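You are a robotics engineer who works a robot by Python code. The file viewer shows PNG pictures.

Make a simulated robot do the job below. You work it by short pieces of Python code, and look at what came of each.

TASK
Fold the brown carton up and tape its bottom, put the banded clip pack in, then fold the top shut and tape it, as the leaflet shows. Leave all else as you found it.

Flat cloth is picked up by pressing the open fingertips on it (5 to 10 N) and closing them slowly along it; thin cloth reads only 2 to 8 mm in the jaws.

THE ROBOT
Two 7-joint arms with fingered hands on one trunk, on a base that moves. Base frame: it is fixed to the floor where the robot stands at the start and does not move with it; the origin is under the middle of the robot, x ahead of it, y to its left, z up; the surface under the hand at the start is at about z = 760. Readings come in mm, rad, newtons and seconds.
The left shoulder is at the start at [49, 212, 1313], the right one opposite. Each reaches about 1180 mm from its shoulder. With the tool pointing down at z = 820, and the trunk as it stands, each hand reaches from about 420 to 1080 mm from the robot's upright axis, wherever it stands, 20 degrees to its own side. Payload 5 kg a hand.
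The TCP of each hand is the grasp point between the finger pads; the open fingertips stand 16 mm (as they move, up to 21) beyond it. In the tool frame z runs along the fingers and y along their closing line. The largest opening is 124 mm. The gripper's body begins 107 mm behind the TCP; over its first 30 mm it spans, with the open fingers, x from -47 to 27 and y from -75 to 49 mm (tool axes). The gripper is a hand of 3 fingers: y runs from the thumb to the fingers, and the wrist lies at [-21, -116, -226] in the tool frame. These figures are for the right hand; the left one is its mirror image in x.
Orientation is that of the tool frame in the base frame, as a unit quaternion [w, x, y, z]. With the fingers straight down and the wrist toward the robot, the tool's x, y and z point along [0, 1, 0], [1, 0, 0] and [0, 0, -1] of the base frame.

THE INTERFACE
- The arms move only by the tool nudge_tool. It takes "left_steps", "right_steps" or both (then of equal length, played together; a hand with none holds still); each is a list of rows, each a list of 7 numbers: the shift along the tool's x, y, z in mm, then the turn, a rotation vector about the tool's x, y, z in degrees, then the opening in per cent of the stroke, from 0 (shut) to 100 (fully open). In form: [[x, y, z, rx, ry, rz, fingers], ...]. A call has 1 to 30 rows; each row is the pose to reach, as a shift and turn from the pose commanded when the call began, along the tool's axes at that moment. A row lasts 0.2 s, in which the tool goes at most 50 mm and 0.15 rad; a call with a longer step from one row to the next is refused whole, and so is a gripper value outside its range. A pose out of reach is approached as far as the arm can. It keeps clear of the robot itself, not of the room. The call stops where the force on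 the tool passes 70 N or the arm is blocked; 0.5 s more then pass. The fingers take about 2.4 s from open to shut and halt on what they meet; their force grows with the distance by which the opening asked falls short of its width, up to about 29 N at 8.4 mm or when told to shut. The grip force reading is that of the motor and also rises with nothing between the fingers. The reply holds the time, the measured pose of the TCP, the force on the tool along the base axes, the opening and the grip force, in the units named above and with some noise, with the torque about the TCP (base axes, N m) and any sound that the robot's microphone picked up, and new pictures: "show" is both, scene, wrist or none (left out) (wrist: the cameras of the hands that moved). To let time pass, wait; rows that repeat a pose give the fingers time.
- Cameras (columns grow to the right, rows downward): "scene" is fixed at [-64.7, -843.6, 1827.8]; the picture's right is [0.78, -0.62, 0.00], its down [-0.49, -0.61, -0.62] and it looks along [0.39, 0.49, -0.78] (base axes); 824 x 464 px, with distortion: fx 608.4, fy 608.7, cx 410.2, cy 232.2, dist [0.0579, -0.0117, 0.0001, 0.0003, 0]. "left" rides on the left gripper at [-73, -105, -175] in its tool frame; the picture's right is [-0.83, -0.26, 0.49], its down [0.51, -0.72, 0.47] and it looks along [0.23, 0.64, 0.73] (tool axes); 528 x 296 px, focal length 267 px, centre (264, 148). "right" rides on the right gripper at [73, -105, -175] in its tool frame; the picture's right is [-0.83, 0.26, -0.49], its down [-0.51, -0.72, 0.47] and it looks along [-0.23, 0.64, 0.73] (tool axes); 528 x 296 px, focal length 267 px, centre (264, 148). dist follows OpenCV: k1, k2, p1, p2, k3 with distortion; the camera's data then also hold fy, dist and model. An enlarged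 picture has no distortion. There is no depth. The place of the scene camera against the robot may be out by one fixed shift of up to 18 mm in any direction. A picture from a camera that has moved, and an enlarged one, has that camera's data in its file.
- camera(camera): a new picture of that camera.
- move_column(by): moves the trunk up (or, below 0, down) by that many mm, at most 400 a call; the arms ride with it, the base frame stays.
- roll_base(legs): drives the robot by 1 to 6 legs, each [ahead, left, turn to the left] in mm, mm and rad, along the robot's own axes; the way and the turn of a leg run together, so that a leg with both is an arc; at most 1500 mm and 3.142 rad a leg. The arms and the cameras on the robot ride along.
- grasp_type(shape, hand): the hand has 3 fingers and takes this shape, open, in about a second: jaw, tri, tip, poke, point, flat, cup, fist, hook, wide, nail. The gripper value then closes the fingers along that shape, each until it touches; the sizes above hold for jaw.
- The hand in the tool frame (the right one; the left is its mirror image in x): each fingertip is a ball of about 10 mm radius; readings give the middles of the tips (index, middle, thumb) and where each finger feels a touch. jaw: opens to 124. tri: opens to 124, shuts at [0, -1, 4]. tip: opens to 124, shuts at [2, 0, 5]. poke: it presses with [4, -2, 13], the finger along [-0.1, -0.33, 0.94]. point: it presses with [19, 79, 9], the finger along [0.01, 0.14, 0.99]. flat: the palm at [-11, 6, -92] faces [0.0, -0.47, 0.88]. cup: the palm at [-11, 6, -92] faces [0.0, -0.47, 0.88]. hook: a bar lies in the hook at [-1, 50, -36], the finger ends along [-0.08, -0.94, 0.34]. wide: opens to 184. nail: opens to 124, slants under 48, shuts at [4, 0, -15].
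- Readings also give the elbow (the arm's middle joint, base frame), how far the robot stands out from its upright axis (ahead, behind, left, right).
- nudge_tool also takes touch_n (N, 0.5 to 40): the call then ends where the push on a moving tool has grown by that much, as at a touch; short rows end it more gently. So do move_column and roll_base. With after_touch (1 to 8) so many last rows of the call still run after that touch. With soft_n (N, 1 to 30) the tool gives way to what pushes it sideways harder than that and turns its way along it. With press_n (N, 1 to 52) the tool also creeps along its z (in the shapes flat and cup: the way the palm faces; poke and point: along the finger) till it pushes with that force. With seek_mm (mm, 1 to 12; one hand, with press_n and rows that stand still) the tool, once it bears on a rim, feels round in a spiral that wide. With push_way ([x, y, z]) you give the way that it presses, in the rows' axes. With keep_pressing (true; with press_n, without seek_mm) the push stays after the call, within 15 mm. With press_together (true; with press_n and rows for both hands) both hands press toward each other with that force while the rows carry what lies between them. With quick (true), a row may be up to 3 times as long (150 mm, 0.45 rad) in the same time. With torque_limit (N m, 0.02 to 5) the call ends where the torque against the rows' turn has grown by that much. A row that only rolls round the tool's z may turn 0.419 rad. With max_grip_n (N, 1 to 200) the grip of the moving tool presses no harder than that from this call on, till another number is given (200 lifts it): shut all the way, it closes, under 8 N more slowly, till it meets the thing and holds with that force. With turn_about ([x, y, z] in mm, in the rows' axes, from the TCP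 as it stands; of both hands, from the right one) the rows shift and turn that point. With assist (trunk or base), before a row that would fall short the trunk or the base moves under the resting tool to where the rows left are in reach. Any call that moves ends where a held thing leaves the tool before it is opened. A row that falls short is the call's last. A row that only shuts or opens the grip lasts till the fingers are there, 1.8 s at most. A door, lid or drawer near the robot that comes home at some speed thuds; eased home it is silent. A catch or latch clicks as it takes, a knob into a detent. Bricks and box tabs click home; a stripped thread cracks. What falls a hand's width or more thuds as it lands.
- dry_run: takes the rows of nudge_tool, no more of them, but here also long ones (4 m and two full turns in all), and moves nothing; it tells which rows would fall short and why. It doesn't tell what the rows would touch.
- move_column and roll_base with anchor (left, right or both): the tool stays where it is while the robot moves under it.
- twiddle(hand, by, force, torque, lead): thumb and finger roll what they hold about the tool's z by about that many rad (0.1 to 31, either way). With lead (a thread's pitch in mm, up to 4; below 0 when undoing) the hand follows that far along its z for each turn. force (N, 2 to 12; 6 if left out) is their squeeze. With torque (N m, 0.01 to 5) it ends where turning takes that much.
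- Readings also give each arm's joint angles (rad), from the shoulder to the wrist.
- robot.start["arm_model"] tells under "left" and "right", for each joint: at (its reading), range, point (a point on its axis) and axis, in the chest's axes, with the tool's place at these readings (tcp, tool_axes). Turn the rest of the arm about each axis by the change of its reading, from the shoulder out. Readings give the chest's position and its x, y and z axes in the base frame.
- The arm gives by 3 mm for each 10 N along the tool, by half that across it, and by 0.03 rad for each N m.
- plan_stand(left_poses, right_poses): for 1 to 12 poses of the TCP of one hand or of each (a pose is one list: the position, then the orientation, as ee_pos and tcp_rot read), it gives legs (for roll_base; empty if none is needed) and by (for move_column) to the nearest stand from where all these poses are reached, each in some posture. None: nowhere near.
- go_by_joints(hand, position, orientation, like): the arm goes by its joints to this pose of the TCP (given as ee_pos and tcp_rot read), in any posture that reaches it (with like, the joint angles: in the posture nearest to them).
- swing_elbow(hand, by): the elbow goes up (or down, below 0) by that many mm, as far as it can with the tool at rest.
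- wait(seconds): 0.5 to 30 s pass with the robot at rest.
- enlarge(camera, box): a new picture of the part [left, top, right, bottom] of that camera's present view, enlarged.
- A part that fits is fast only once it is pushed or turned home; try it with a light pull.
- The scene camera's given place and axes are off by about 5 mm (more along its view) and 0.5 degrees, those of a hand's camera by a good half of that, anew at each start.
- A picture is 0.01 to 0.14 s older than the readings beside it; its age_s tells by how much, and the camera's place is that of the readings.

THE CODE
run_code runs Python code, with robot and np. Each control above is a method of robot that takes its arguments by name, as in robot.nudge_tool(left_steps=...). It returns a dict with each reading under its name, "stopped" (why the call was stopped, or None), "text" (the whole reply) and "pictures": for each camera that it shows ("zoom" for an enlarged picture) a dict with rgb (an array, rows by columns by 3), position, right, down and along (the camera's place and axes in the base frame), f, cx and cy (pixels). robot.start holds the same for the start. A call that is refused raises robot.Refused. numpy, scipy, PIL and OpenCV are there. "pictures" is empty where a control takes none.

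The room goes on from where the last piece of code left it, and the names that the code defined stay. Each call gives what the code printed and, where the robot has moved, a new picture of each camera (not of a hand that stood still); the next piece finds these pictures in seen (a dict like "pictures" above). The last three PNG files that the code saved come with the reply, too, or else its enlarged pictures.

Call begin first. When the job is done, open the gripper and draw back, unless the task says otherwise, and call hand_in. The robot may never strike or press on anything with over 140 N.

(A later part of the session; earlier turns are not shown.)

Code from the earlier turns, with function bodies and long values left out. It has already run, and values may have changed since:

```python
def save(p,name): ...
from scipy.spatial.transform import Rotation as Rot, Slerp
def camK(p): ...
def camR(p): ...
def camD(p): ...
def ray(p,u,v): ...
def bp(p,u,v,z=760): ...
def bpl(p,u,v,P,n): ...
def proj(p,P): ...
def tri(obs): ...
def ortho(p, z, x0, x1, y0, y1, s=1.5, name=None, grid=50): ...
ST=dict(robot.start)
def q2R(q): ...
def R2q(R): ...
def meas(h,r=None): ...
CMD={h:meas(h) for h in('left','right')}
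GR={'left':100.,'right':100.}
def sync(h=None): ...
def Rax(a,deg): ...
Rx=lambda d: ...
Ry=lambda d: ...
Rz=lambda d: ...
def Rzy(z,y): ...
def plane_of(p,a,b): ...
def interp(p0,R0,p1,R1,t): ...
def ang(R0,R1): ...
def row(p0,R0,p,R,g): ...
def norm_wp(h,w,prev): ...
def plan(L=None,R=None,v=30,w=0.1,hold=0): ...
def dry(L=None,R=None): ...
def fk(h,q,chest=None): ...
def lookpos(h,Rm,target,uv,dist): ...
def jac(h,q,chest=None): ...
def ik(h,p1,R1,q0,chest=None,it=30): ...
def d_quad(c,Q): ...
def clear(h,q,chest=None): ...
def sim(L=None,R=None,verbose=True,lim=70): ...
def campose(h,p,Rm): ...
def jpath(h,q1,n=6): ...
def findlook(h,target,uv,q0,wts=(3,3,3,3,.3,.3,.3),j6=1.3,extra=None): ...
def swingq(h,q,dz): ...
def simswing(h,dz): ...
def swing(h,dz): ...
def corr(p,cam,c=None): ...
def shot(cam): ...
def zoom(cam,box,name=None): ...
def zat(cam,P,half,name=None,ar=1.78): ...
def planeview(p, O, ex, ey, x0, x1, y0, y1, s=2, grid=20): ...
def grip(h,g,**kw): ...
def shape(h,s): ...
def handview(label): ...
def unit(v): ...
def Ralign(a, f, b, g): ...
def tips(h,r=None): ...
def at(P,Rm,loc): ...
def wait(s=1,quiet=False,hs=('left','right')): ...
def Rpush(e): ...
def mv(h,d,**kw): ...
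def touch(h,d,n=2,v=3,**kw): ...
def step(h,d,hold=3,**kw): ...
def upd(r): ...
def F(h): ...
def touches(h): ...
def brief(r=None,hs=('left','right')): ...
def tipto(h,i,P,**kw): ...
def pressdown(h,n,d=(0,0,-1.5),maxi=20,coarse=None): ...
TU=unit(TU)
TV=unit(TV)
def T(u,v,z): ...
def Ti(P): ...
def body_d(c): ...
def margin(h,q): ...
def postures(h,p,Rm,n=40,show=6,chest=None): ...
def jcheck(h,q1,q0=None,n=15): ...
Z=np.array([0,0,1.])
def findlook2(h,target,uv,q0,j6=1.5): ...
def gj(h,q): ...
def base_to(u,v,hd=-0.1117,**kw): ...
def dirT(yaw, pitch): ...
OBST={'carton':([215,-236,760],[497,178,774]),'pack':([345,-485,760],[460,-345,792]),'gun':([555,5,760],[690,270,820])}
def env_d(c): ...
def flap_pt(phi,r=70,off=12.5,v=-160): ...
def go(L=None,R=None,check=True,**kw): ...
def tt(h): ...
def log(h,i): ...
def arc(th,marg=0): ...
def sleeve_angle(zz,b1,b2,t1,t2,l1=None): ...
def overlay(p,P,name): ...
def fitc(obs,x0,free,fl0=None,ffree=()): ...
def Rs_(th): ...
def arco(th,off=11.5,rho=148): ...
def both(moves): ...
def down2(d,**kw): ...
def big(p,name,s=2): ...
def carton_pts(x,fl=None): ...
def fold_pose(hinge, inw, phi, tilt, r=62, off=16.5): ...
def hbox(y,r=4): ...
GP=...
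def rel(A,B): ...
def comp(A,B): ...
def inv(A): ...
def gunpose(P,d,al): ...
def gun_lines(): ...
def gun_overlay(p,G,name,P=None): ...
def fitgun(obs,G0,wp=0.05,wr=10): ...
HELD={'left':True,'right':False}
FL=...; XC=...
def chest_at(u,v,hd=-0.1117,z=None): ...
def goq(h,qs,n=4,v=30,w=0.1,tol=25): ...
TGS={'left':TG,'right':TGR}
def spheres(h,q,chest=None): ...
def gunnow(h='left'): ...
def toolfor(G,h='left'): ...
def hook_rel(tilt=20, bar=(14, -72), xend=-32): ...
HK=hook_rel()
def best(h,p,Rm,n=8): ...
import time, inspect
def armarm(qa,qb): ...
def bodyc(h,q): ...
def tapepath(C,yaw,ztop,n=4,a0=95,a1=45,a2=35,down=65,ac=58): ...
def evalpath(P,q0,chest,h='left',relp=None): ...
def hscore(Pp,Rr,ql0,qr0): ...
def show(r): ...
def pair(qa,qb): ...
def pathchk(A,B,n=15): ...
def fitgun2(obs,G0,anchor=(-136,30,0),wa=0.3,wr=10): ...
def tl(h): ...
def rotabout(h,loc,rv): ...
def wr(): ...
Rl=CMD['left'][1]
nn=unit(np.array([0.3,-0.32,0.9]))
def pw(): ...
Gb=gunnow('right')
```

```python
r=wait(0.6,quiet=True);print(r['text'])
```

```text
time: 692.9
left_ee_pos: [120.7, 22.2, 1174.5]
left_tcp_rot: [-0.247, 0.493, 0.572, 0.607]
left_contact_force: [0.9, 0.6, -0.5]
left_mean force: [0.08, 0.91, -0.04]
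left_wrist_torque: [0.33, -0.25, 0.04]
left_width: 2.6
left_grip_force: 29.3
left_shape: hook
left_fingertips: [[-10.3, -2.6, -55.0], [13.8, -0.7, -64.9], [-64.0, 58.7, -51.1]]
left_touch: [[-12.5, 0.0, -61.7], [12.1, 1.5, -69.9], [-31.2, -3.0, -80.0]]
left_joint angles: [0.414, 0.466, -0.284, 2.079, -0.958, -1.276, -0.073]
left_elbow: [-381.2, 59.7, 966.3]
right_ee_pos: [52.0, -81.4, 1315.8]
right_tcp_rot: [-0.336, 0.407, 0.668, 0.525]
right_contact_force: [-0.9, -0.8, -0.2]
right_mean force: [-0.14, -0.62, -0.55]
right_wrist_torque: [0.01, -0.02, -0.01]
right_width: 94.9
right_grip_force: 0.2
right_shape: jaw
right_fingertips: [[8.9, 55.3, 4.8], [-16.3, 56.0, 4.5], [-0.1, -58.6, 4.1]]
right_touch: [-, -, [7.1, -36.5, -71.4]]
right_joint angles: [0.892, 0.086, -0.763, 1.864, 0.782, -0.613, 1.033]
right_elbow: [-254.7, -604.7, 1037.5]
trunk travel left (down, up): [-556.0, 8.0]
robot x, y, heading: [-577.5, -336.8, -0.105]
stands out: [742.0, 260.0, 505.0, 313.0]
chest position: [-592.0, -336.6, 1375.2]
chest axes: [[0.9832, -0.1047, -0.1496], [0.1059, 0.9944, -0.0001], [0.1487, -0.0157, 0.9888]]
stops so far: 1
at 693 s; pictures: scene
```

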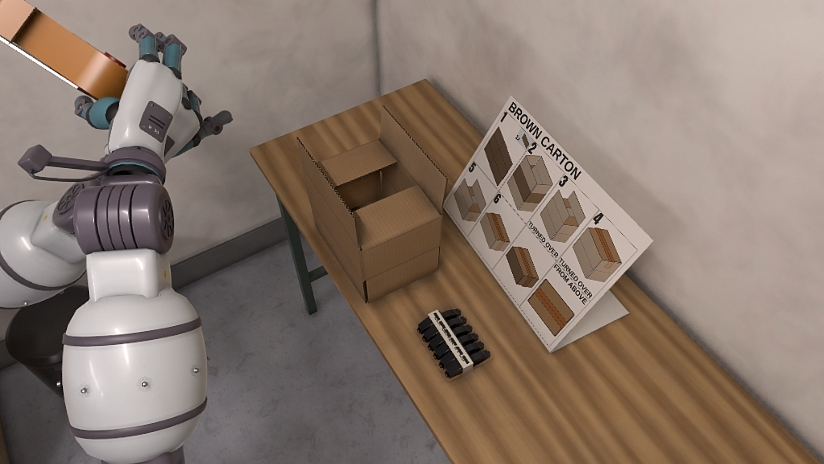

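```python
go(R=(None,None,100),quiet=True)
pR,RR=CMD['right'];pL,RL=CMD['left'];c=pL+RL@np.array([0,0,-78.])
axr=unit(np.cross(RR[:,1],-Z))  # turn so that the gun's w axis drops toward level
def Lrot(a): Rr=Rot.from_rotvec(axr*np.radians(a)).as_matrix();return (c+Rr@(pL-c),Rr@RL)
print(axr,(Lrot(10)[1]@RL.T@RR[:,1]).round(2))
Ls=[Lrot(5),Lrot(9),Lrot(20)];Rs=[(pR-RR[:,2]*25,RR),(pR-RR[:,2]*95,RR),(pR-RR[:,2]*170,RR)]
HELD['right']=False
sim(L=Ls,R=Rs)
go(L=Ls[0],R=Rs[0],v=8,w=0.02,hold=2)
go(L=Ls[1:],R=Rs[1:],v=12,w=0.03,hold=3)
print(ST['left_touch'])
```

```text
[-0.128  0.992  0.   ] [0.96 0.12 0.26]
left rows 9 err 0.2 q [ 0.5   0.44 -0.25  2.11 -0.65 -1.5  -0.43] elbow [-347.   48.  974.] {}
right rows 9 err 0.3 q [ 0.94  0.4  -0.65  1.98  1.15 -0.6   0.94] elbow [-275. -750. 1077.] {}
arm-arm (36, 'wrist', 'tip', 1)
left p [ 119.1   20.1 1172.3] z [ 0.3   0.94 -0.17] y [ 0.9  -0.22  0.38] F [0.26 0.01 0.42] T [0.48, -0.31, 0.0] w 2.5 g 28.7 err [ 0.3 -1.4  0.6] touch [[102.6, -41.8, 1169.0], [94.4, -43.2, 1195.4], [101.1, -63.7, 1155.4]]
right p [  53.5 -103.5 1321.6] z [-0.02  0.97 -0.22] y [0.9  0.12 0.43] F [-0.17 -0.24  0.01] T [0.04, -0.02, -0.01] w 117.8 g 0.0 err [ 0.5  1.7 -0.3] touch None
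left p [ 114.3   19.7 1164.9] z [ 0.24  0.93 -0.28] y [ 0.97 -0.21  0.14] F [-0.17  0.02  0.12] T [0.39, -0.19, 0.01] w 3.0 g 21.5 err [ 0.4 -1.2  1.1] touch [[98.6, -40.9, 1169.5], [96.3, -43.6, 1196.8], [93.6, -62.6, 1157.0]]
right p [  55.9 -247.2 1353.2] z [-0.02  0.97 -0.22] y [0.9  0.12 0.43] F [ 0.13 -0.19  0.14] T [-0.01, 0.01, 0.03] w 117.8 g 0.1 err [ 0.2 -0.7 -1.1] touch None
[[-13.1, -2.1, -61.4], [12.2, -0.1, -72.1], [-31.3, -4.2, -79.2]]
at 700 s; pictures: scene, right, left
```

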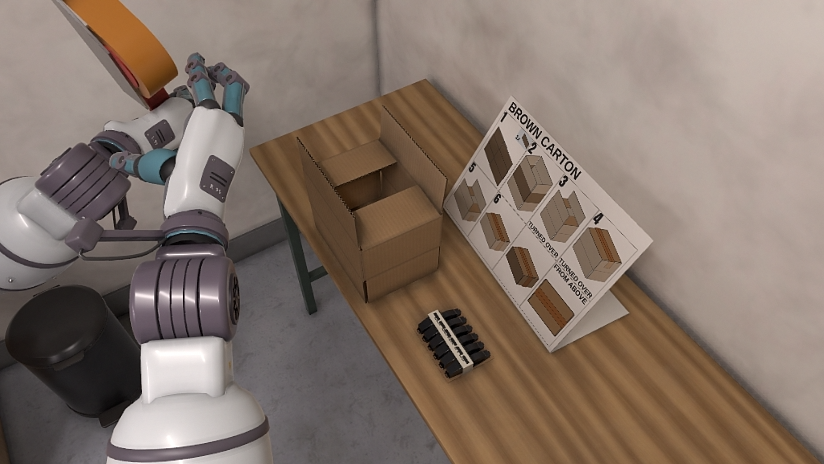

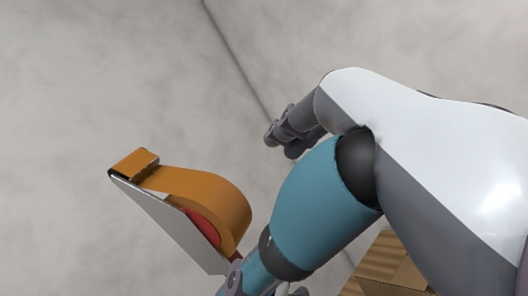

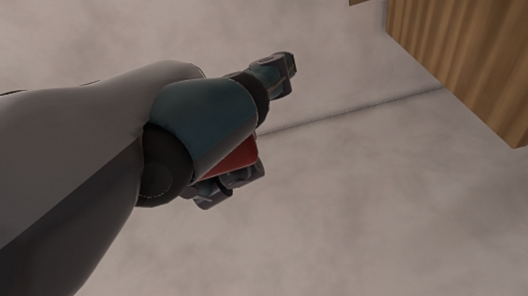

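```python
za=zoom('right',[80,135,366,296],'a.png');zb=zoom('scene',[20,0,300,158],'b.png')
```

```text
at 702 s; pictures: a.png, b.png
```

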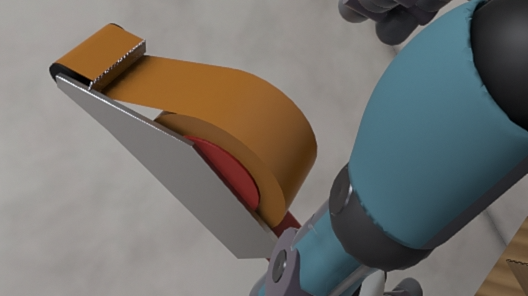

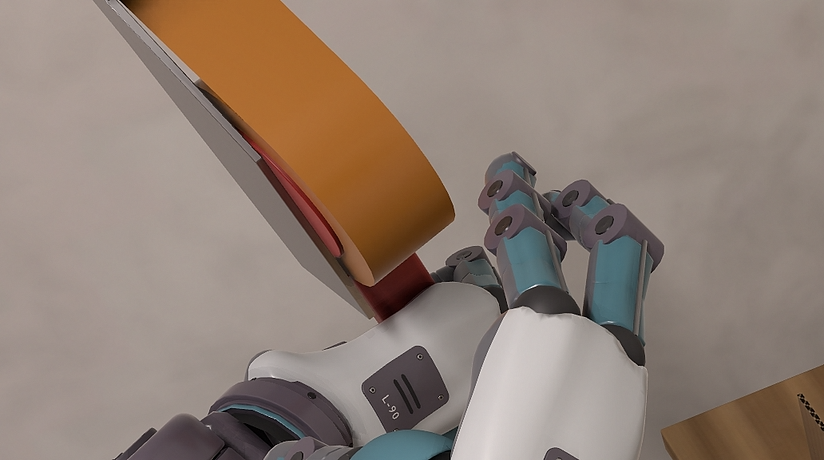

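```python
GP.update({'ptop':[-88,59,-28.7],'prt':[-193,43,-28.7],'prb':[-183,-11,-28.7]})
def gun_lines():
    c=lambda cx,cy,r,z:[[cx+r*np.cos(t),cy+r*np.sin(t),z] for t in np.linspace(0,2*np.pi,33)]
    hb=np.array([.9845,.1754,0]);hn=np.array([-.1754,.9845,0]);H=np.array([-234.4,-4.6,2])
    L=[c(0,0,12,25),c(0,0,12,-25),c(-116,42,54,25),c(-116,42,54,-25),[[-16,24.5,25],[-16,24.5,-25]],[[x,y,-28.7] for x,y in((4,5),(-88,59),(-193,43),(-183,-11),(-70,-2),(-1,-5),(4,5))]]
    for z in(-15,15): L.append([H+a*65.5*hb+b*11*hn+[0,0,z] for a,b in((1,1),(1,-1),(-1,-1),(-1,1),(1,1))])
    return [np.array(l,float) for l in L]
# start: gun as it was relative to the left hand before release
Lb=(np.array([120.7,22.2,1174.5]),Rot.from_quat([0.493,0.572,0.607,-0.247]).as_matrix())
G0=comp(meas('left'),rel(Lb,Gb))
G3=fitgun2([(za,'teeth',145,42),(za,'teethb',90,84),(za,'ptop',194,143),(za,'prb',238,258),(zb,'ptop',260,158),(zb,'prt',372,319),(zb,'prb',304,267)],G0,anchor=(-265,-10,2),wa=0.3,wr=2)
gun_overlay(za,G3,'a.png');gun_overlay(zb,G3,'b.png')
Gr=rel(meas('left'),G3)
for k in('hend','hfront','prt','rol'): print(k,(Gr[0]+Gr[1]@np.array(GP[k])).round(1))
print(inv(Gr),HK)
```

```text
anchor shift(gun axes) [ 2.  -7.2 -5.4] rot(gun axes) [1.5 7.1 6.1] res [2.5 1.8 3.8 4.2 2.  1.6 2. ]
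hend [-33.2   2.4 -66.4]
hfront [  86.8    2.1 -119.1]
prt [  52.4  -11.3 -156.7]
rol [ 256.     9.2 -147. ]
(array([-283.218,  -83.917,   27.795]), array([[ 0.966, -0.069, -0.248],
       [-0.205,  0.372, -0.905],
       [ 0.154,  0.926,  0.345]])) (array([-254.789,  -81.81 ,   13.47 ]), array([[ 0.985, -0.06 ,  0.165],
       [ 0.175,  0.337, -0.925],
       [ 0.   ,  0.94 ,  0.342]]))
at 702 s; pictures: a.png, b.png
```

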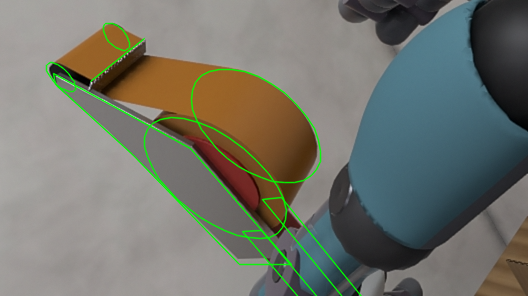

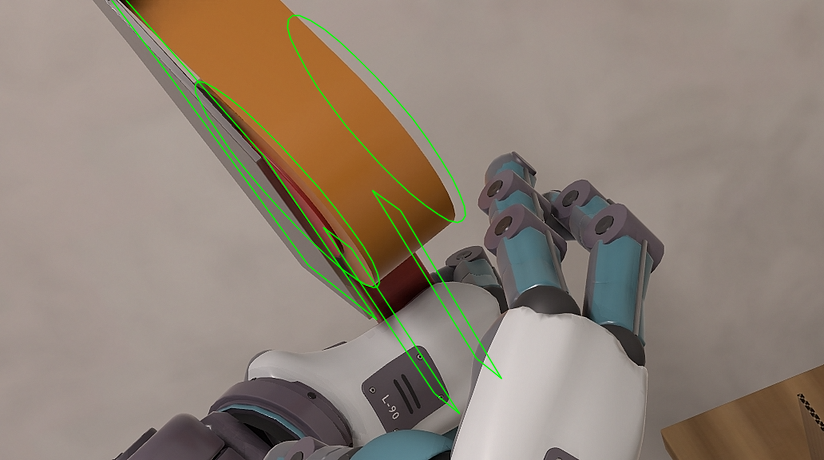

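```python
TGS['left']=Gr;HELD['left']=True;HELD['right']=False
G=gunnow('left');print([Ti(G[1][:,i]).round(2) for i in range(3)],Ti(G[0]).round())
qRp=np.array([0.5,0.55,-0.3,1.9,0.9,-0.6,0.5]);jcheck('right',qRp)
HC=np.array([-265,-10,2.])
def gun_by_hand(Ph,yaw,al):
    Rg=gunpose([0,0,0],-dirT(yaw,0),al)[1];return (Ph-Rg@HC,Rg)
Ph=G[0]+G[1]@HC;print(Ti(Ph).round())
Ws=[toolfor(gun_by_hand(T(60+0*i,-40-40*i,1150),y,a)) for i,(y,a) in enumerate(((90,-70),(90,-35),(85,0),(70,35),(50,45)))]
Q=sim(L=Ws)
for i in range(0,len(Q['left']),3): print(Q['left'][i].round(2))
```

```text
[array([-0.2 ,  0.06,  0.98]), array([ 0.27, -0.96,  0.11]), array([0.94, 0.28, 0.17])] [  51.  -39. 1446.]
{'other': (74, 'tip', np.float64(0.0))}
tcp(uvz) [[82.0, -239.0, 1353.0], [109.0, -271.0, 1326.0], [133.0, -305.0, 1295.0], [154.0, -341.0, 1261.0], [172.0, -380.0, 1225.0], [185.0, -422.0, 1186.0], [194.0, -466.0, 1146.0], [198.0, -511.0, 1106.0]]
[ 103.  -45. 1186.]
left rows 30 err 0.0 q [ 0.51 -0.04  0.4   1.87  1.31 -1.82  0.02] elbow [-351. -153.  936.] {}
[ 0.47  0.45 -0.21  2.15 -0.55 -1.48 -0.45]
[ 0.38  0.49 -0.1   2.23 -0.23 -1.43 -0.49]
[ 0.36  0.45 -0.02  2.25 -0.02 -1.44 -0.45]
[ 0.37  0.36  0.06  2.25  0.12 -1.47 -0.37]
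[ 0.37  0.28  0.14  2.24  0.27 -1.49 -0.29]
[ 0.38  0.2   0.22  2.22  0.44 -1.51 -0.22]
[ 0.38  0.11  0.29  2.19  0.6  -1.5  -0.16]
[ 0.41  0.05  0.36  2.13  0.81 -1.57 -0.09]
[ 0.43 -0.01  0.42  2.06  1.   -1.62 -0.03]
[ 0.48 -0.03  0.42  1.95  1.19 -1.73  0.01]
at 702 s; pictures: none, as the robot has not moved
```

```python
def chest_model(u,v,z,hd=-0.1117):
    pit=np.radians(np.interp(z,[1000,1313,1320.6,1375.4],[19.5,19.5,19.5,8.6]));dx=np.interp(z,[1320.6,1375.4],[30,-14])
    Rb=Rz(np.degrees(hd));return (T(u,v,z)+Rb@[dx,0,0],Rb@Rot.from_rotvec([0,pit,0]).as_matrix())
print(chest_model(-536,-399,1375.4,-0.105),ST['chest position'],ST['chest axes'])
RL_=inv(TGS['left']);t0=time.time()
for z in(1375,1320):
 for bu,bv in((-250,-130),(-330,-130),(-330,-250),(-420,-200)):
  ch=chest_model(bu,bv,z)
  for yaw in(20,35,50,70):
    P=tapepath((420,-130),yaw,950);o=[]
    for q0 in([1.29,0.27,-0.36,0.97,1.97,-1.5,0.2],[1.3,0.7,-0.9,1.1,1.5,-1.2,0.3],[1.5,0.9,-1.3,1.1,1.2,-1.2,0.5]):
        r=evalpath(P,q0,ch,relp=RL_)
        if r: o.append(r)
    if o:
        r=max(o,key=lambda r:r[0]);print(z,(bu,bv),yaw,'m',round(r[0],2),'env',round(r[1]),r[2][0].round(2),r[2][-2].round(2))
print(time.time()-t0)
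```

```text
(array([-591.068, -335.283, 1375.4  ]), array([[ 0.983,  0.105,  0.149],
       [-0.104,  0.994, -0.016],
       [-0.15 ,  0.   ,  0.989]])) [-591.8, -336.7, 1375.0] [[0.9831, -0.1047, -0.1502], [0.1059, 0.9944, -0.0001], [0.1494, -0.0158, 0.9886]]
1375 (-250, -130) 20 m 0.29 env 65 [ 1.04  0.23 -0.53  0.87  2.4  -1.5   0.22] [ 0.44  0.52 -0.89  2.13  1.49 -0.88 -0.07]
1375 (-250, -130) 35 m 0.36 env 102 [ 0.88  0.33 -0.47  1.17  2.37 -1.18  0.24] [ 0.56  0.42 -1.07  2.06  1.06 -0.62  0.37]
1375 (-250, -130) 50 m 0.48 env 131 [ 0.72  0.4  -0.41  1.42  2.3  -0.87  0.27] [ 0.59  0.25 -1.09  1.93  0.55 -0.59  0.83]
1375 (-250, -130) 70 m 0.4 env 160 [ 0.54  0.45 -0.35  1.71  2.11 -0.45  0.35] [ 0.59  0.01 -1.    1.69  0.05 -0.64  1.2 ]
1375 (-330, -130) 35 m 0.52 env 102 [ 1.06  0.14 -0.25  0.75  2.13 -1.41  0.19] [ 0.47  0.24 -0.78  1.9   1.2  -0.87  0.09]
1375 (-330, -130) 50 m 0.57 env 131 [ 0.89  0.31 -0.4   1.12  2.3  -0.99  0.19] [ 0.71  0.24 -1.07  1.77  0.76 -0.53  0.7 ]
1375 (-330, -130) 70 m 0.39 env 173 [ 0.68  0.36 -0.34  1.47  2.14 -0.55  0.27] [ 0.72 -0.   -0.98  1.51  0.19 -0.55  1.14]
1375 (-330, -250) 35 m 0.42 env 102 [ 1.12  0.32 -0.43  0.64  2.39 -1.51  0.13] [ 0.51  0.55 -0.82  2.    1.49 -0.74 -0.  ]
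1375 (-330, -250) 50 m 0.51 env 131 [ 0.87  0.31 -0.13  1.03  2.13 -1.24  0.27] [ 0.45  0.29 -0.72  1.91  1.03 -0.74  0.28]
1375 (-330, -250) 70 m 0.57 env 173 [ 0.67  0.49 -0.26  1.41  2.29 -0.69  0.22] [ 0.7   0.23 -0.96  1.7   0.34 -0.54  1.1 ]
1375 (-420, -200) 50 m 0.45 env 131 [ 1.18  0.18 -0.16  0.49  2.12 -1.33  0.04] [ 0.64  0.19 -0.77  1.65  1.13 -0.69  0.21]
1375 (-420, -200) 70 m 0.5 env 173 [ 0.87  0.33 -0.29  1.1   2.24 -0.76  0.13] [ 0.85  0.09 -0.98  1.39  0.48 -0.44  0.99]
1320 (-250, -130) 20 m 0.14 env 65 [ 1.22  0.4  -0.71  1.17  2.6  -1.29  0.27] [ 0.9   0.67 -1.19  2.29  1.42 -0.62  0.2 ]
1320 (-250, -130) 35 m 0.21 env 102 [ 1.1   0.52 -0.65  1.41  2.57 -0.97  0.26] [ 0.98  0.5  -1.3   2.22  0.76 -0.54  0.87]
1320 (-250, -130) 50 m 0.34 env 131 [ 0.97  0.61 -0.59  1.63  2.52 -0.65  0.25] [ 0.99  0.32 -1.3   2.09  0.29 -0.65  1.31]
1320 (-250, -130) 70 m 0.32 env 173 [ 0.66  0.37 -0.19  1.9   1.69 -0.55  0.75] [ 0.69 -0.05 -0.94  1.85  0.04 -0.81  1.07]
1320 (-330, -130) 20 m 0.3 env 65 [ 1.39  0.24 -0.68  0.74  2.54 -1.49  0.2 ] [ 0.9   0.6  -1.05  2.14  1.61 -0.74  0.04]
1320 (-330, -130) 35 m 0.37 env 102 [ 1.18  0.3  -0.44  1.09  2.32 -1.2   0.31] [ 0.86  0.4  -1.03  2.07  1.1  -0.68  0.46]
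1320 (-330, -130) 50 m 0.49 env 131 [ 1.02  0.38 -0.39  1.37  2.24 -0.88  0.36] [ 0.91  0.25 -1.08  1.94  0.61 -0.64  0.9 ]
1320 (-330, -130) 70 m 0.43 env 168 [ 0.86  0.47 -0.39  1.67  2.02 -0.43  0.51] [ 0.96  0.04 -1.06  1.69  0.11 -0.7   1.32]
1320 (-330, -250) 20 m 0.24 env 65 [ 1.41  0.35 -0.66  0.66  2.59 -1.65  0.21] [ 0.73  0.8  -0.82  2.2   1.84 -0.87 -0.19]
1320 (-330, -250) 35 m 0.26 env 102 [ 1.19  0.42 -0.4   1.02  2.41 -1.35  0.3 ] [ 0.72  0.6  -0.83  2.18  1.36 -0.74  0.22]
1320 (-330, -250) 50 m 0.35 env 131 [ 1.02  0.5  -0.33  1.29  2.36 -1.02  0.33] [ 0.84  0.48 -0.97  2.09  0.83 -0.62  0.74]
1320 (-330, -250) 70 m 0.53 env 173 [ 0.82  0.58 -0.26  1.61  2.23 -0.59  0.39] [ 0.94  0.29 -1.03  1.88  0.24 -0.68  1.3 ]
1320 (-420, -200) 35 m 0.34 env 102 [ 1.52  0.22 -0.59  0.37  2.49 -1.51  0.07] [ 1.04  0.55 -1.08  1.94  1.53 -0.58  0.18]
1320 (-420, -200) 50 m 0.61 env 131 [ 1.2   0.24 -0.16  0.94  2.08 -1.19  0.3 ] [ 0.83  0.23 -0.79  1.83  0.98 -0.75  0.44]
1320 (-420, -200) 70 m 0.54 env 173 [ 1.    0.42 -0.31  1.35  2.16 -0.64  0.34] [ 1.05  0.14 -1.    1.59  0.36 -0.58  1.17]
6.18304181098938
at 702 s; pictures: none, as the robot has not moved
```

```python
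goq('right',[np.array([0.35,0.6,-0.2,1.9,0.9,-0.6,0.5])],n=2,v=40,w=0.13)
def gl(): print('w',ST['left_width'],'g',ST['left_grip_force'],'F',F('left').round(1),'Tt',(meas('left')[1].T@np.array(ST['left_wrist_torque'])).round(2),ST.get('left_touch'),'q',np.round(ST['left_joint angles'],2))
go(L=(None,None,0),hold=2,quiet=True);gl()
for y,a,P in((90,-70,T(60,-60,1150)),(90,-35,T(60,-100,1130)),(85,0,T(60,-150,1130))):
    go(L=toolfor(gun_by_hand(P,y,a)),v=20,w=0.07,hold=3,quiet=True);gl()
wait(2,quiet=True);gl()
ps=shot('scene');gun_overlay(ps,gunnow('left'),'a.png')
```

```text
right q [0.354, 0.607, -0.216, 1.895, 0.89, -0.583, 0.52] elbow [-414. -880.  991.] tcp [ 178.1 -584.5 1033.6]
w 2.1 g 29.0 F [-0.2  0.2  0.4] Tt [-0.08  0.51 -0.02] [[-12.6, -3.9, -63.0], [11.7, -0.9, -71.2], [-28.5, -5.9, -83.0]] q [ 0.5   0.44 -0.25  2.12 -0.66 -1.49 -0.43]
w 2.2 g 20.4 F [-0.4  0.1  0.2] Tt [-0.07  0.27 -0.04] [[-13.2, -3.7, -61.3], [11.8, -0.9, -72.0], [-31.3, -4.3, -81.3]] q [ 0.36  0.49 -0.1   2.26 -0.16 -1.44 -0.5 ]
w 2.1 g 29.4 F [-0.1  0.  -0.1] Tt [-0.18 -0.15 -0.12] [[-12.0, -4.0, -62.8], [11.6, -2.1, -72.4], [-32.6, -3.4, -79.8]] q [ 0.34  0.28  0.08  2.24  0.17 -1.45 -0.29]
w 2.1 g 29.5 F [ 0.1  0.2 -0.2] Tt [-0.2  -0.62 -0.21] [[-12.3, -4.0, -63.1], [12.3, -2.2, -72.2], [-31.5, -1.6, -78.8]] q [ 0.32  0.2   0.17  2.19  0.61 -1.38 -0.02]
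w 2.1 g 29.0 F [-0.2  0.1 -0.2] Tt [-0.23 -0.6  -0.22] [[-12.0, -4.3, -63.4], [12.1, -1.8, -71.8], [-31.5, -2.0, -79.5]] q [ 0.32  0.2   0.17  2.19  0.61 -1.38 -0.02]
at 722 s; pictures: scene, right, left, a.png
```

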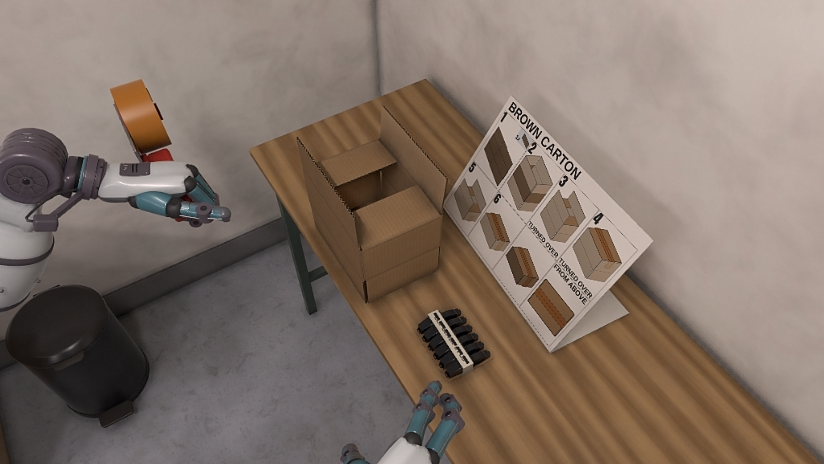

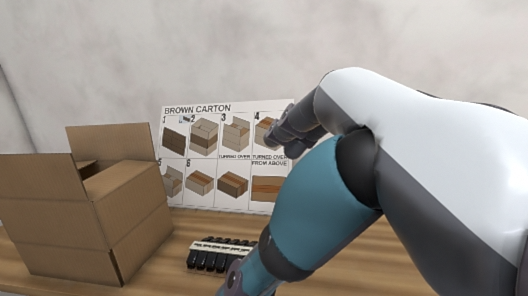

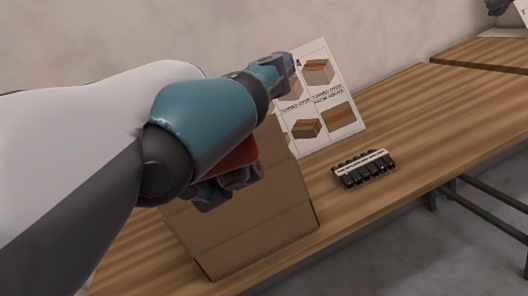

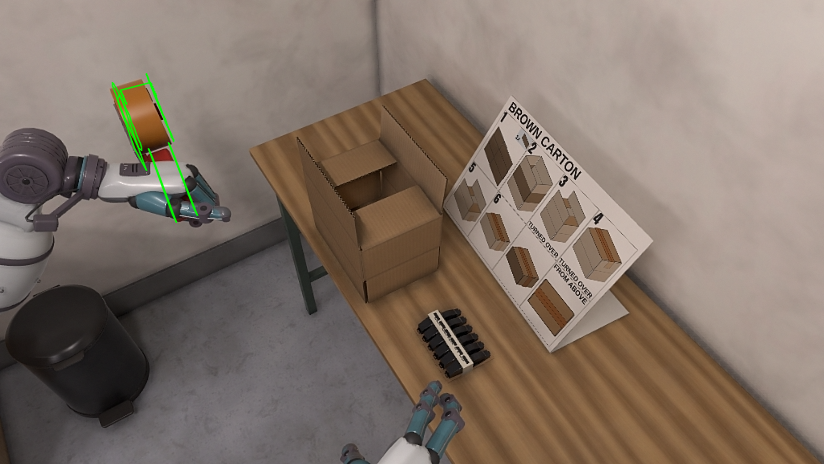

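```python
pl0=shot('left')
Wa=toolfor(gun_by_hand(T(0,-230,1150),60,35));Wb=toolfor(gun_by_hand(T(30,-200,1230),40,60));Wc=toolfor(gun_by_hand(T(130,-130,1260),40,92))
swing('left',70);sim(L=[Wa,Wb,Wc],lim=100)
```

```text
left elbow [-428.6, 122.7, 977.8] [0.298, 0.583, -0.054, 2.196, 0.672, -1.129, 0.326] None
left rows 20 err 0.0 q [ 0.61  0.45  0.03  1.62  2.18 -1.31  0.6 ] elbow [-305.   56. 1002.] {'cab': (86, 'elbow', 4), 'carton': (95, 'roll', 19)}
at 726 s; pictures: scene
```

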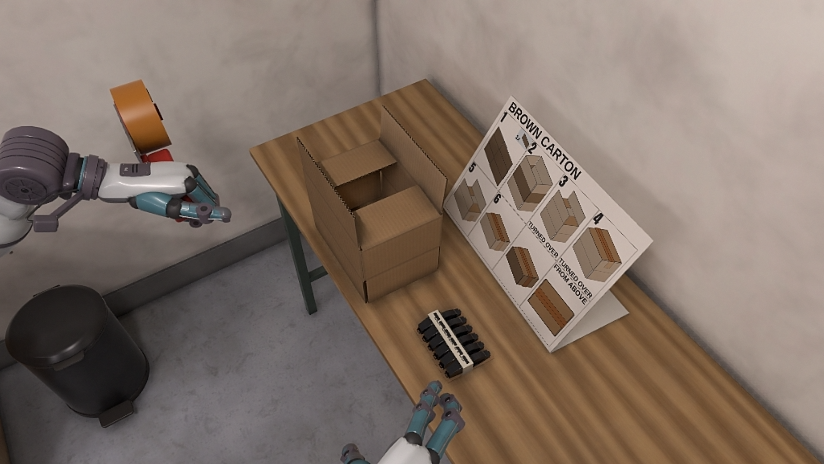

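```python
def hendpx():
    z=zoom('left',[200,120,290,190]);im=z['rgb'].astype(int);m=(im[...,0]>im[...,1]*1.9)&(im[...,0]>im[...,2]*1.9)&(im[...,0]>35)
    ys,xs=np.nonzero(m);s=z['f']/267
    return round(np.percentile(xs,99.5)/s+200,1),round(np.percentile(ys,99.5)/s+120,1),round(m.sum()/s/s)
print(hendpx())
go(L=Wa,v=20,w=0.07,hold=3,quiet=True);gl();print(hendpx())
wait(3,quiet=True);gl();print(hendpx())
```

```text
(np.float64(275.5), np.float64(179.4), 990)
w 2.1 g 29.0 F [-0.  -0.2 -0.2] Tt [-0.23 -0.73 -0.22] [[-11.0, -3.5, -62.4], [11.8, -1.9, -71.4], [-31.6, -1.1, -79.6]] q [ 0.26  0.51 -0.02  2.14  1.43 -1.08  0.19]
(np.float64(275.9), np.float64(179.1), 992)
w 2.1 g 28.6 F [0.2 0.  0.1] Tt [-0.21 -0.75 -0.18] [[-12.0, -3.2, -63.2], [12.0, -1.7, -71.7], [-32.0, -0.5, -78.8]] q [ 0.26  0.51 -0.02  2.14  1.43 -1.08  0.19]
(np.float64(275.9), np.float64(179.1), 992)
at 735 s; pictures: scene, left, 713_zoom.png, 715_zoom.png, 717_zoom.png
```

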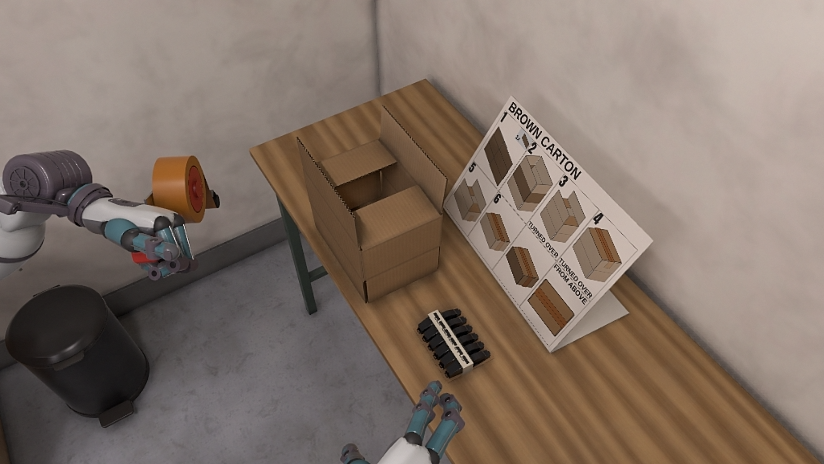

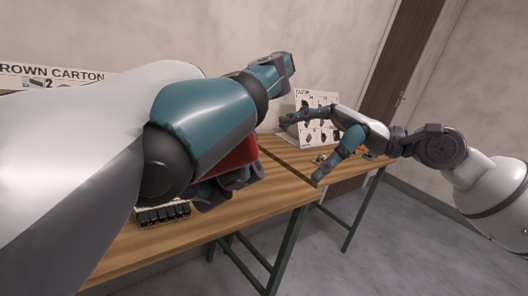

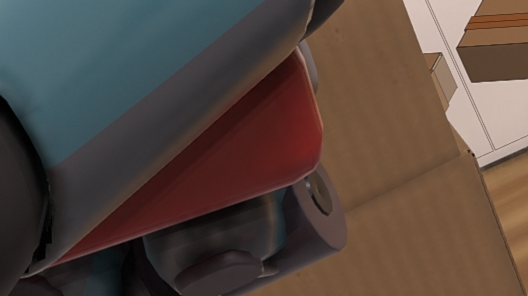

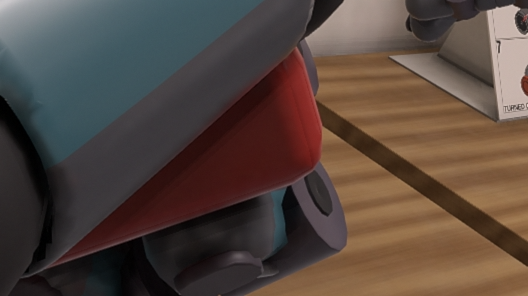

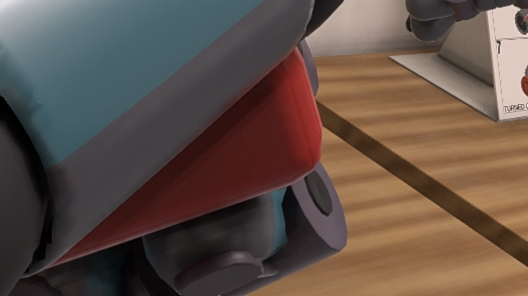

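```python
go(L=Wb,v=20,w=0.07,hold=3,quiet=True);gl();print(hendpx())
go(L=Wc,v=20,w=0.07,hold=3,quiet=True);gl();print(hendpx())
wait(3,quiet=True);gl();print(hendpx())
G=gunnow('left');zs=zat('scene',G[0]+G[1]@np.array([-110,20,0]),80);gun_overlay(zs,G,'a.png');save(zs,'b.png')
```

```text
w 2.1 g 28.7 F [ 0.3 -0.  -4. ] Tt [-0.18 -0.71 -0.17] [[-11.4, -3.5, -62.3], [11.9, -1.7, -72.0], [-31.4, -2.0, -78.7]] q [ 0.47  0.5  -0.    1.91  1.94 -1.35  0.3 ]
(np.float64(275.0), np.float64(179.6), 997)
w 2.0 g 28.4 F [ 0.1 -0.  -4. ] Tt [-0.07 -0.47 -0.02] [[-11.9, -3.3, -63.1], [11.6, -2.3, -72.0], [-32.1, -2.8, -79.6]] q [ 0.61  0.45  0.03  1.62  2.17 -1.31  0.6 ]
(np.float64(273.3), np.float64(179.8), 931)
w 2.0 g 29.3 F [-0.1 -0.1 -4.3] Tt [-0.02 -0.49 -0.05] [[-11.6, -3.5, -62.2], [12.1, -2.0, -71.6], [-32.5, -3.1, -80.3]] q [ 0.61  0.45  0.03  1.62  2.17 -1.31  0.6 ]
(np.float64(273.3), np.float64(180.1), 932)
at 746 s; pictures: scene, left, a.png, b.png
```

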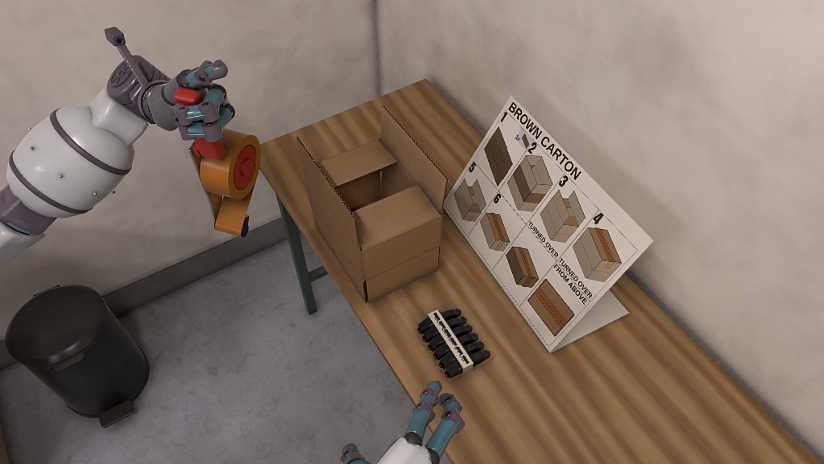

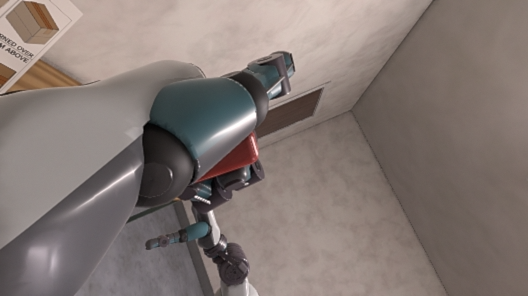

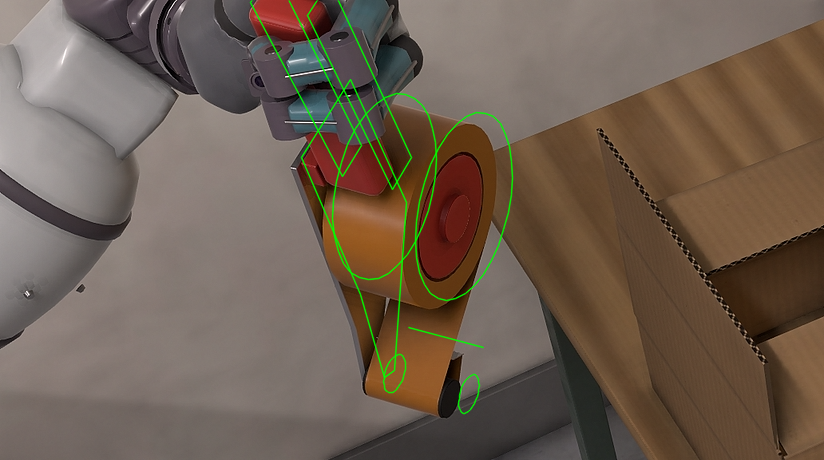

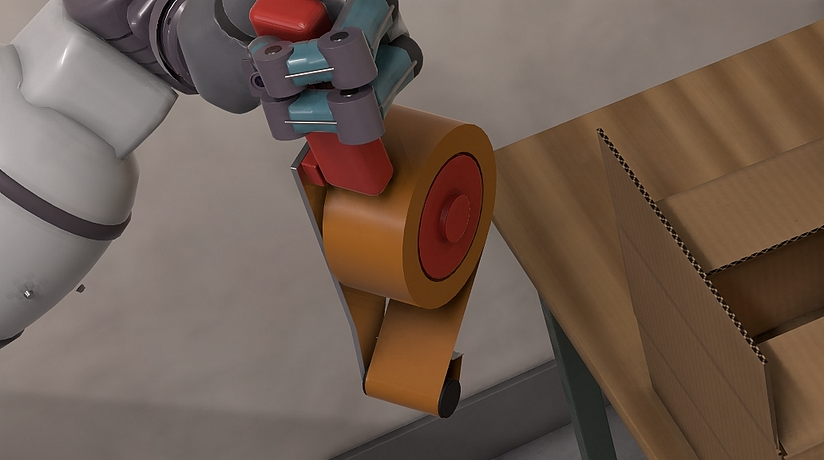

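```python
def tapepath(C,yaw,ztop):
    d=-dirT(yaw,0);C=T(C[0],C[1],ztop);E0=C-d*120;E1=C+d*120
    return [gunpose(E0-d*12-Z*45,d,95),gunpose(E0-d*12,d,92),gunpose(E0+Z*12,d,88),gunpose(E0+d*80+Z*12,d,80),gunpose(E0+d*160+Z*12,d,55),gunpose(E1+Z*12,d,35),gunpose(E1+d*12-Z*55,d,35),gunpose(E1+d*20-Z*55,d,60)]
def holdpose(C,yaw,ztop,along=85,lean=25):
    d=-dirT(yaw,0);s=np.cross(Z,d);a=np.radians(lean)
    return (T(C[0],C[1],ztop+14)+d*along,Rzy(-Z*np.cos(a)-d*np.sin(a),-s))
def sidepose(C,yaw,ztop,along=0,tilt=35,swing_=30):
    d=-dirT(yaw,0);s=np.cross(Z,d);a=np.radians(tilt);e=Rz(-swing_)@(-s)
    return (T(C[0],C[1],ztop+12)+d*along+s*65,Rzy(-Z*np.cos(a)+e*np.sin(a),e+Z))
d=-dirT(40,0);print(Ti(np.cross(Z,d)),Ti(gunpose([0,0,0],d,40)[1][:,2]))
OB0=dict(OBST)
for C in((450,-20),(440,-60)):
 for bu,bv in((-300,-60),(-300,-130),(-250,-100)):
  for yaw in(30,40):
    ch=chest_model(bu,bv,1375);P=tapepath(C,yaw,950);o=[]
    for q0 in([1.06,0.14,-0.25,0.75,2.13,-1.41,0.19],[0.9,0.4,-0.4,1.1,2.2,-1.1,0.2]):
        r=evalpath(P,q0,ch,relp=RL_)
        if r: o.append(r)
    if not o: print(C,(bu,bv),yaw,None);continue
    r=max(o,key=lambda r:r[0]);wl=min(clear('left',q,ch)['wallL'][0] for q in r[2])
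    qh,e=ik('right',*holdpose(C,yaw,950),[0.9,0.7,-0.8,1.3,0,-1.2,-0.8],ch,it=80);qs,e2=ik('right',*sidepose(C,yaw,950),qh,ch,it=80)
    print(C,(bu,bv),yaw,'m',round(r[0],2),'wall',round(wl),'R',qh.round(2),round(e),round(clear('right',qh,ch)['leaf'][0]),qs.round(2),round(e2),round(clear('right',qs,ch)['leaf'][0]))
```

```text
[ 0.643 -0.766  0.   ] [ 0.643 -0.766  0.   ]
(450, -20) (-300, -60) 30 m 0.46 wall 179 R [ 0.9   0.45 -0.74  1.6   1.39 -1.37 -1.5 ] 0 231 [ 0.97  0.27 -0.5   0.96  1.77 -1.38 -1.43] 0 148
(450, -20) (-300, -60) 40 m 0.51 wall 190 R [ 0.96  0.45 -0.77  1.49  1.5  -1.46 -1.7 ] 0 214 [ 1.13  0.2  -0.59  0.65  1.85 -1.55 -1.62] 0 117
(450, -20) (-300, -130) 30 m 0.36 wall 207 R [ 0.91  0.33 -0.76  1.56  1.3  -1.37 -1.45] 0 231 [ 0.97  0.17 -0.49  0.95  1.69 -1.33 -1.39] 0 148
(450, -20) (-300, -130) 40 m 0.45 wall 224 R [ 0.97  0.34 -0.79  1.46  1.43 -1.44 -1.65] 0 214 [ 1.13  0.11 -0.57  0.64  1.78 -1.5  -1.59] 0 117
(450, -20) (-250, -100) 30 m 0.32 wall 182 R [ 0.85  0.44 -0.76  1.73  1.32 -1.36 -1.39] 0 231 [ 0.86  0.28 -0.51  1.19  1.73 -1.31 -1.3 ] 0 148
(450, -20) (-250, -100) 40 m 0.37 wall 188 R [ 0.9   0.44 -0.79  1.64  1.45 -1.43 -1.59] 0 214 [ 0.99  0.24 -0.59  0.97  1.82 -1.46 -1.46] 0 117
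(440, -60) (-300, -60) 30 m 0.47 wall 203 R [ 0.88  0.53 -0.72  1.64  1.44 -1.37 -1.53] 0 237 [ 0.96  0.34 -0.52  1.    1.83 -1.39 -1.43] 0 155
(440, -60) (-300, -60) 40 m 0.53 wall 209 R [ 0.94  0.52 -0.76  1.54  1.55 -1.46 -1.73] 0 220 [ 1.11  0.27 -0.61  0.72  1.89 -1.57 -1.61] 0 123
(440, -60) (-300, -130) 30 m 0.42 wall 228 R [ 0.89  0.41 -0.75  1.62  1.35 -1.37 -1.46] 0 237 [ 0.95  0.24 -0.5   1.01  1.74 -1.35 -1.39] 0 155
(440, -60) (-300, -130) 40 m 0.46 wall 240 R [ 0.95  0.41 -0.78  1.52  1.47 -1.45 -1.66] 0 220 [ 1.1   0.18 -0.58  0.73  1.82 -1.51 -1.57] 0 123
(440, -60) (-250, -100) 30 m 0.33 wall 205 R [ 0.82  0.52 -0.74  1.78  1.37 -1.35 -1.41] 0 237 [ 0.84  0.36 -0.51  1.23  1.79 -1.32 -1.32] 0 155
(440, -60) (-250, -100) 40 m 0.38 wall 205 R [ 0.88  0.52 -0.77  1.68  1.5  -1.42 -1.61] 0 220 [ 0.97  0.31 -0.6   1.02  1.87 -1.47 -1.46] 0 123
at 746 s; pictures: none, as the robot has not moved
```

```python
bu,bv=Ti([*ST['robot x, y, heading'][:2],0])[:2];print(bu,bv)
Wl=toolfor(gun_by_hand(T(bu+450,bv+230,1270),55,25))
Rn=Rzy(-Z,TU);Wr=(T(bu+560,bv-120,1150),Rn)
Q=sim(L=Wl,R=Wr,lim=100)
ch=chest_model(-280,-60,1375)
for h in Q: print(h,{k:(round(x[0]),x[1]) for k,x in clear(h,Q[h][-1],ch).items()})
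```

```text
-536.347343138166 -399.08898444912063
left rows 12 err 0.0 q [ 0.25  0.72  0.21  2.36  1.61 -1.25  0.27] elbow [-444.  182. 1021.] {'cab': (70, 'elbow', 11)}
right rows 12 err 0.1 q [ 1.02  0.7  -0.76  2.3   0.69 -1.88  1.04] elbow [-315. -870. 1147.] {}
arm-arm (163, 'tip', 'cam', 11)
left {'wallL': (49, 'elbow'), 'wallB': (473, 'roller'), 'table': (392, 'roller'), 'leaf': (608, 'roll'), 'cab': (299, 'upper'), 'carton': (283, 'knuckle'), 'pack': (683, 'tip')}
right {'wallL': (691, 'cam'), 'wallB': (451, 'tip'), 'table': (366, 'elbow'), 'leaf': (371, 'tip'), 'cab': (606, 'upper'), 'carton': (98, 'tip'), 'pack': (370, 'tip')}
at 746 s; pictures: none, as the robot has not moved
```

```python
Wl=toolfor(gun_by_hand(T(bu+530,bv+130,1270),65,20))
Wr=(T(bu+640,bv-130,1150),Rzy(-Z+TU*0.3,TU))
Q=sim(L=Wl,R=Wr,lim=100)
for h in Q: print(h,{k:(round(x[0]),x[1]) for k,x in clear(h,Q[h][-1],ch).items()})
if clear('left',Q['left'][-1],ch)['wallL'][0]>90:
    go(L=Wl,R=Wr,v=25,w=0.08,hold=1);gl()
    base_to(-400,-150);base_to(-280,-60)
    for h in Q: print(h,{k:(round(x[0]),x[1]) for k,x in clear(h,np.array(ST[h+'_joint angles'])).items()})
    gl()
```

```text
left rows 14 err 0.0 q [ 0.54  0.68 -0.21  2.33  1.12 -1.14  0.57] elbow [-342.  147. 1037.] {'carton': (98, 'roll', 0)}
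right rows 14 err 0.0 q [ 0.77  0.52 -0.52  2.25  0.25 -1.7   0.71] elbow [-347. -799. 1044.] {}
arm-arm (90, 'tip', 'cam', 13)
left {'wallL': (73, 'elbow'), 'wallB': (426, 'roller'), 'table': (379, 'fore'), 'leaf': (511, 'knuckle'), 'cab': (341, 'upper'), 'carton': (223, 'tip'), 'pack': (603, 'tip')}
right {'wallL': (701, 'cam'), 'wallB': (372, 'tip'), 'table': (309, 'elbow'), 'leaf': (312, 'tip'), 'cab': (575, 'upper'), 'carton': (82, 'tip'), 'pack': (342, 'elbow')}
at 746 s; pictures: none, as the robot has not moved
```

```python
go(L=Wl,R=Wr,v=25,w=0.08,hold=1);gl()
swing('left',-25)
base_to(-400,-170);base_to(-280,-75)
for h in Q: print(h,{k:(round(x[0]),x[1]) for k,x in clear(h,np.array(ST[h+'_joint angles'])).items()})
gl(); print(XC,FL)
```

```text
left p [ -36.5 -317.1 1210.3] z [ 0.02 -0.65 -0.76] y [ 0.82 -0.42  0.38] F [-0.2 -0.4 -4.5] T [-0.72, 0.27, -0.02] w 2.0 g 28.6 err [-0.1 -0.8  3.5] touch [[-47.6, -281.8, 1263.2], [-32.8, -261.1, 1257.8], [-57.0, -285.8, 1287.3]]
right p [  43.8 -538.2 1150.7] z [ 0.29 -0.03 -0.96] y [ 0.95 -0.11  0.29] F [0.3 0.2 0.3] T [0.0, -0.03, 0.02] w 117.8 g 0.1 err [-0.2 -0.9  0.7] touch None
w 2.0 g 28.6 F [-0.2 -0.4 -4.5] Tt [-0.22 -0.72 -0.17] [[-11.7, -4.2, -63.3], [12.6, -2.8, -72.4], [-32.3, -1.2, -79.3]] q [ 0.54  0.68 -0.2   2.33  1.12 -1.14  0.58]
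left elbow [-345.7, 121.7, 1021.7] [0.52, 0.614, -0.161, 2.332, 1.108, -1.203, 0.543] None
base [-407. -166.    0.] [-423.2, -119.6, -0.108] None [-435.2, -121.3, 1376.4]
base [-285.  -76.    0.] [-291.3, -43.5, -0.103] None [-300.4, -44.6, 1376.6]
left {'wallL': (114, 'elbow'), 'wallB': (426, 'roller'), 'table': (366, 'fore'), 'leaf': (508, 'knuckle'), 'cab': (341, 'upper'), 'carton': (222, 'tip'), 'pack': (599, 'tip')}
right {'wallL': (716, 'cam'), 'wallB': (369, 'tip'), 'table': (307, 'elbow'), 'leaf': (310, 'tip'), 'cab': (588, 'upper'), 'carton': (82, 'tip'), 'pack': (341, 'elbow')}
w 2.0 g 29.7 F [ 0.   0.5 -3.7] Tt [-0.23 -0.72 -0.2 ] [[-12.6, -4.0, -63.6], [11.6, -3.4, -72.8], [-33.2, -0.9, -78.6]] q [ 0.52  0.61 -0.16  2.33  1.11 -1.2   0.54]
[ 390.315 -132.589  896.313    0.      90.      -0.621   89.299] {'nTl': np.float64(-7.229487857409468), 'nTs': np.float64(84.8344872304623), 'nBs': np.float64(87.95570156503983), 'nBl': np.float64(-2.0239004145195296)}
at 758 s; pictures: scene, right, left
```

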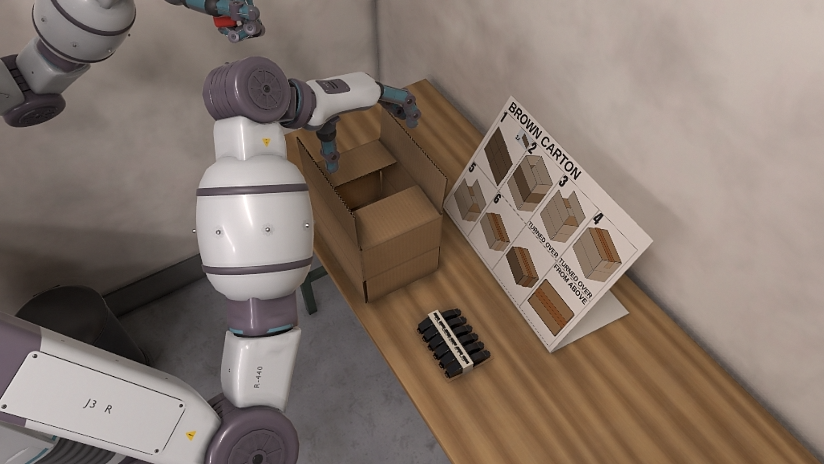

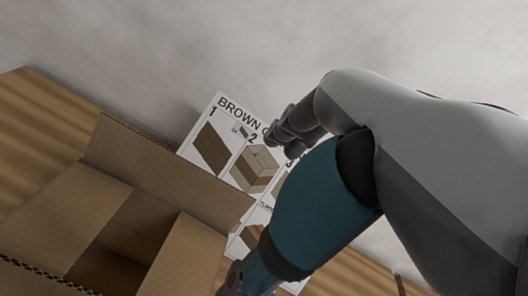

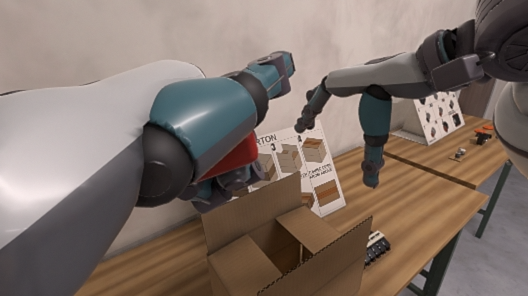

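```python
P=carton_pts(XC,FL);ps=shot('scene');overlay(ps,P,'a.png');pr=shot('right');overlay(pr,P,'b.png')
mid=(P['nTl0']+P['nTl1'])/2;root=(P['nTlr0']+P['nTlr1'])/2;print(Ti(mid).round(1),Ti(root).round(1))
pin=mid+unit(root-mid)*22-TU*1.6
Rp=Rzy(-Z-TU*0.05,Rz(-0.6)@TU)
C0=T(XC[0],XC[1],pin[2]);C1=T(450,-20,pin[2])
def drag(t,a): Rr=Rz(a);return (C0+(C1-C0)*t+Rr@(pin-C0),Rr@Rp)
Wd=[drag(.45,-8),drag(.75,-30),drag(1,-54.4)]
OBST.pop('carton')
sim(R=[(pin+Z*80,Rp,35),(pin,Rp)]+Wd,L=(CMD['left'][0]+TV*1,),lim=100)
```

```text
[ 485.3 -134.6 1031.9] [ 474.5 -134.5  946.6]
left rows 22 err 0.3 q [ 0.52  0.62 -0.16  2.33  1.11 -1.2   0.54] elbow [ -53.  416. 1021.] {}
right rows 22 err 0.0 q [ 0.85 -0.24 -0.27  1.37 -0.61 -1.89  1.07] elbow [  35. -169. 1045.] {}
arm-arm (45, 'tip', 'cam', 3)
at 760 s; pictures: a.png, b.png
```

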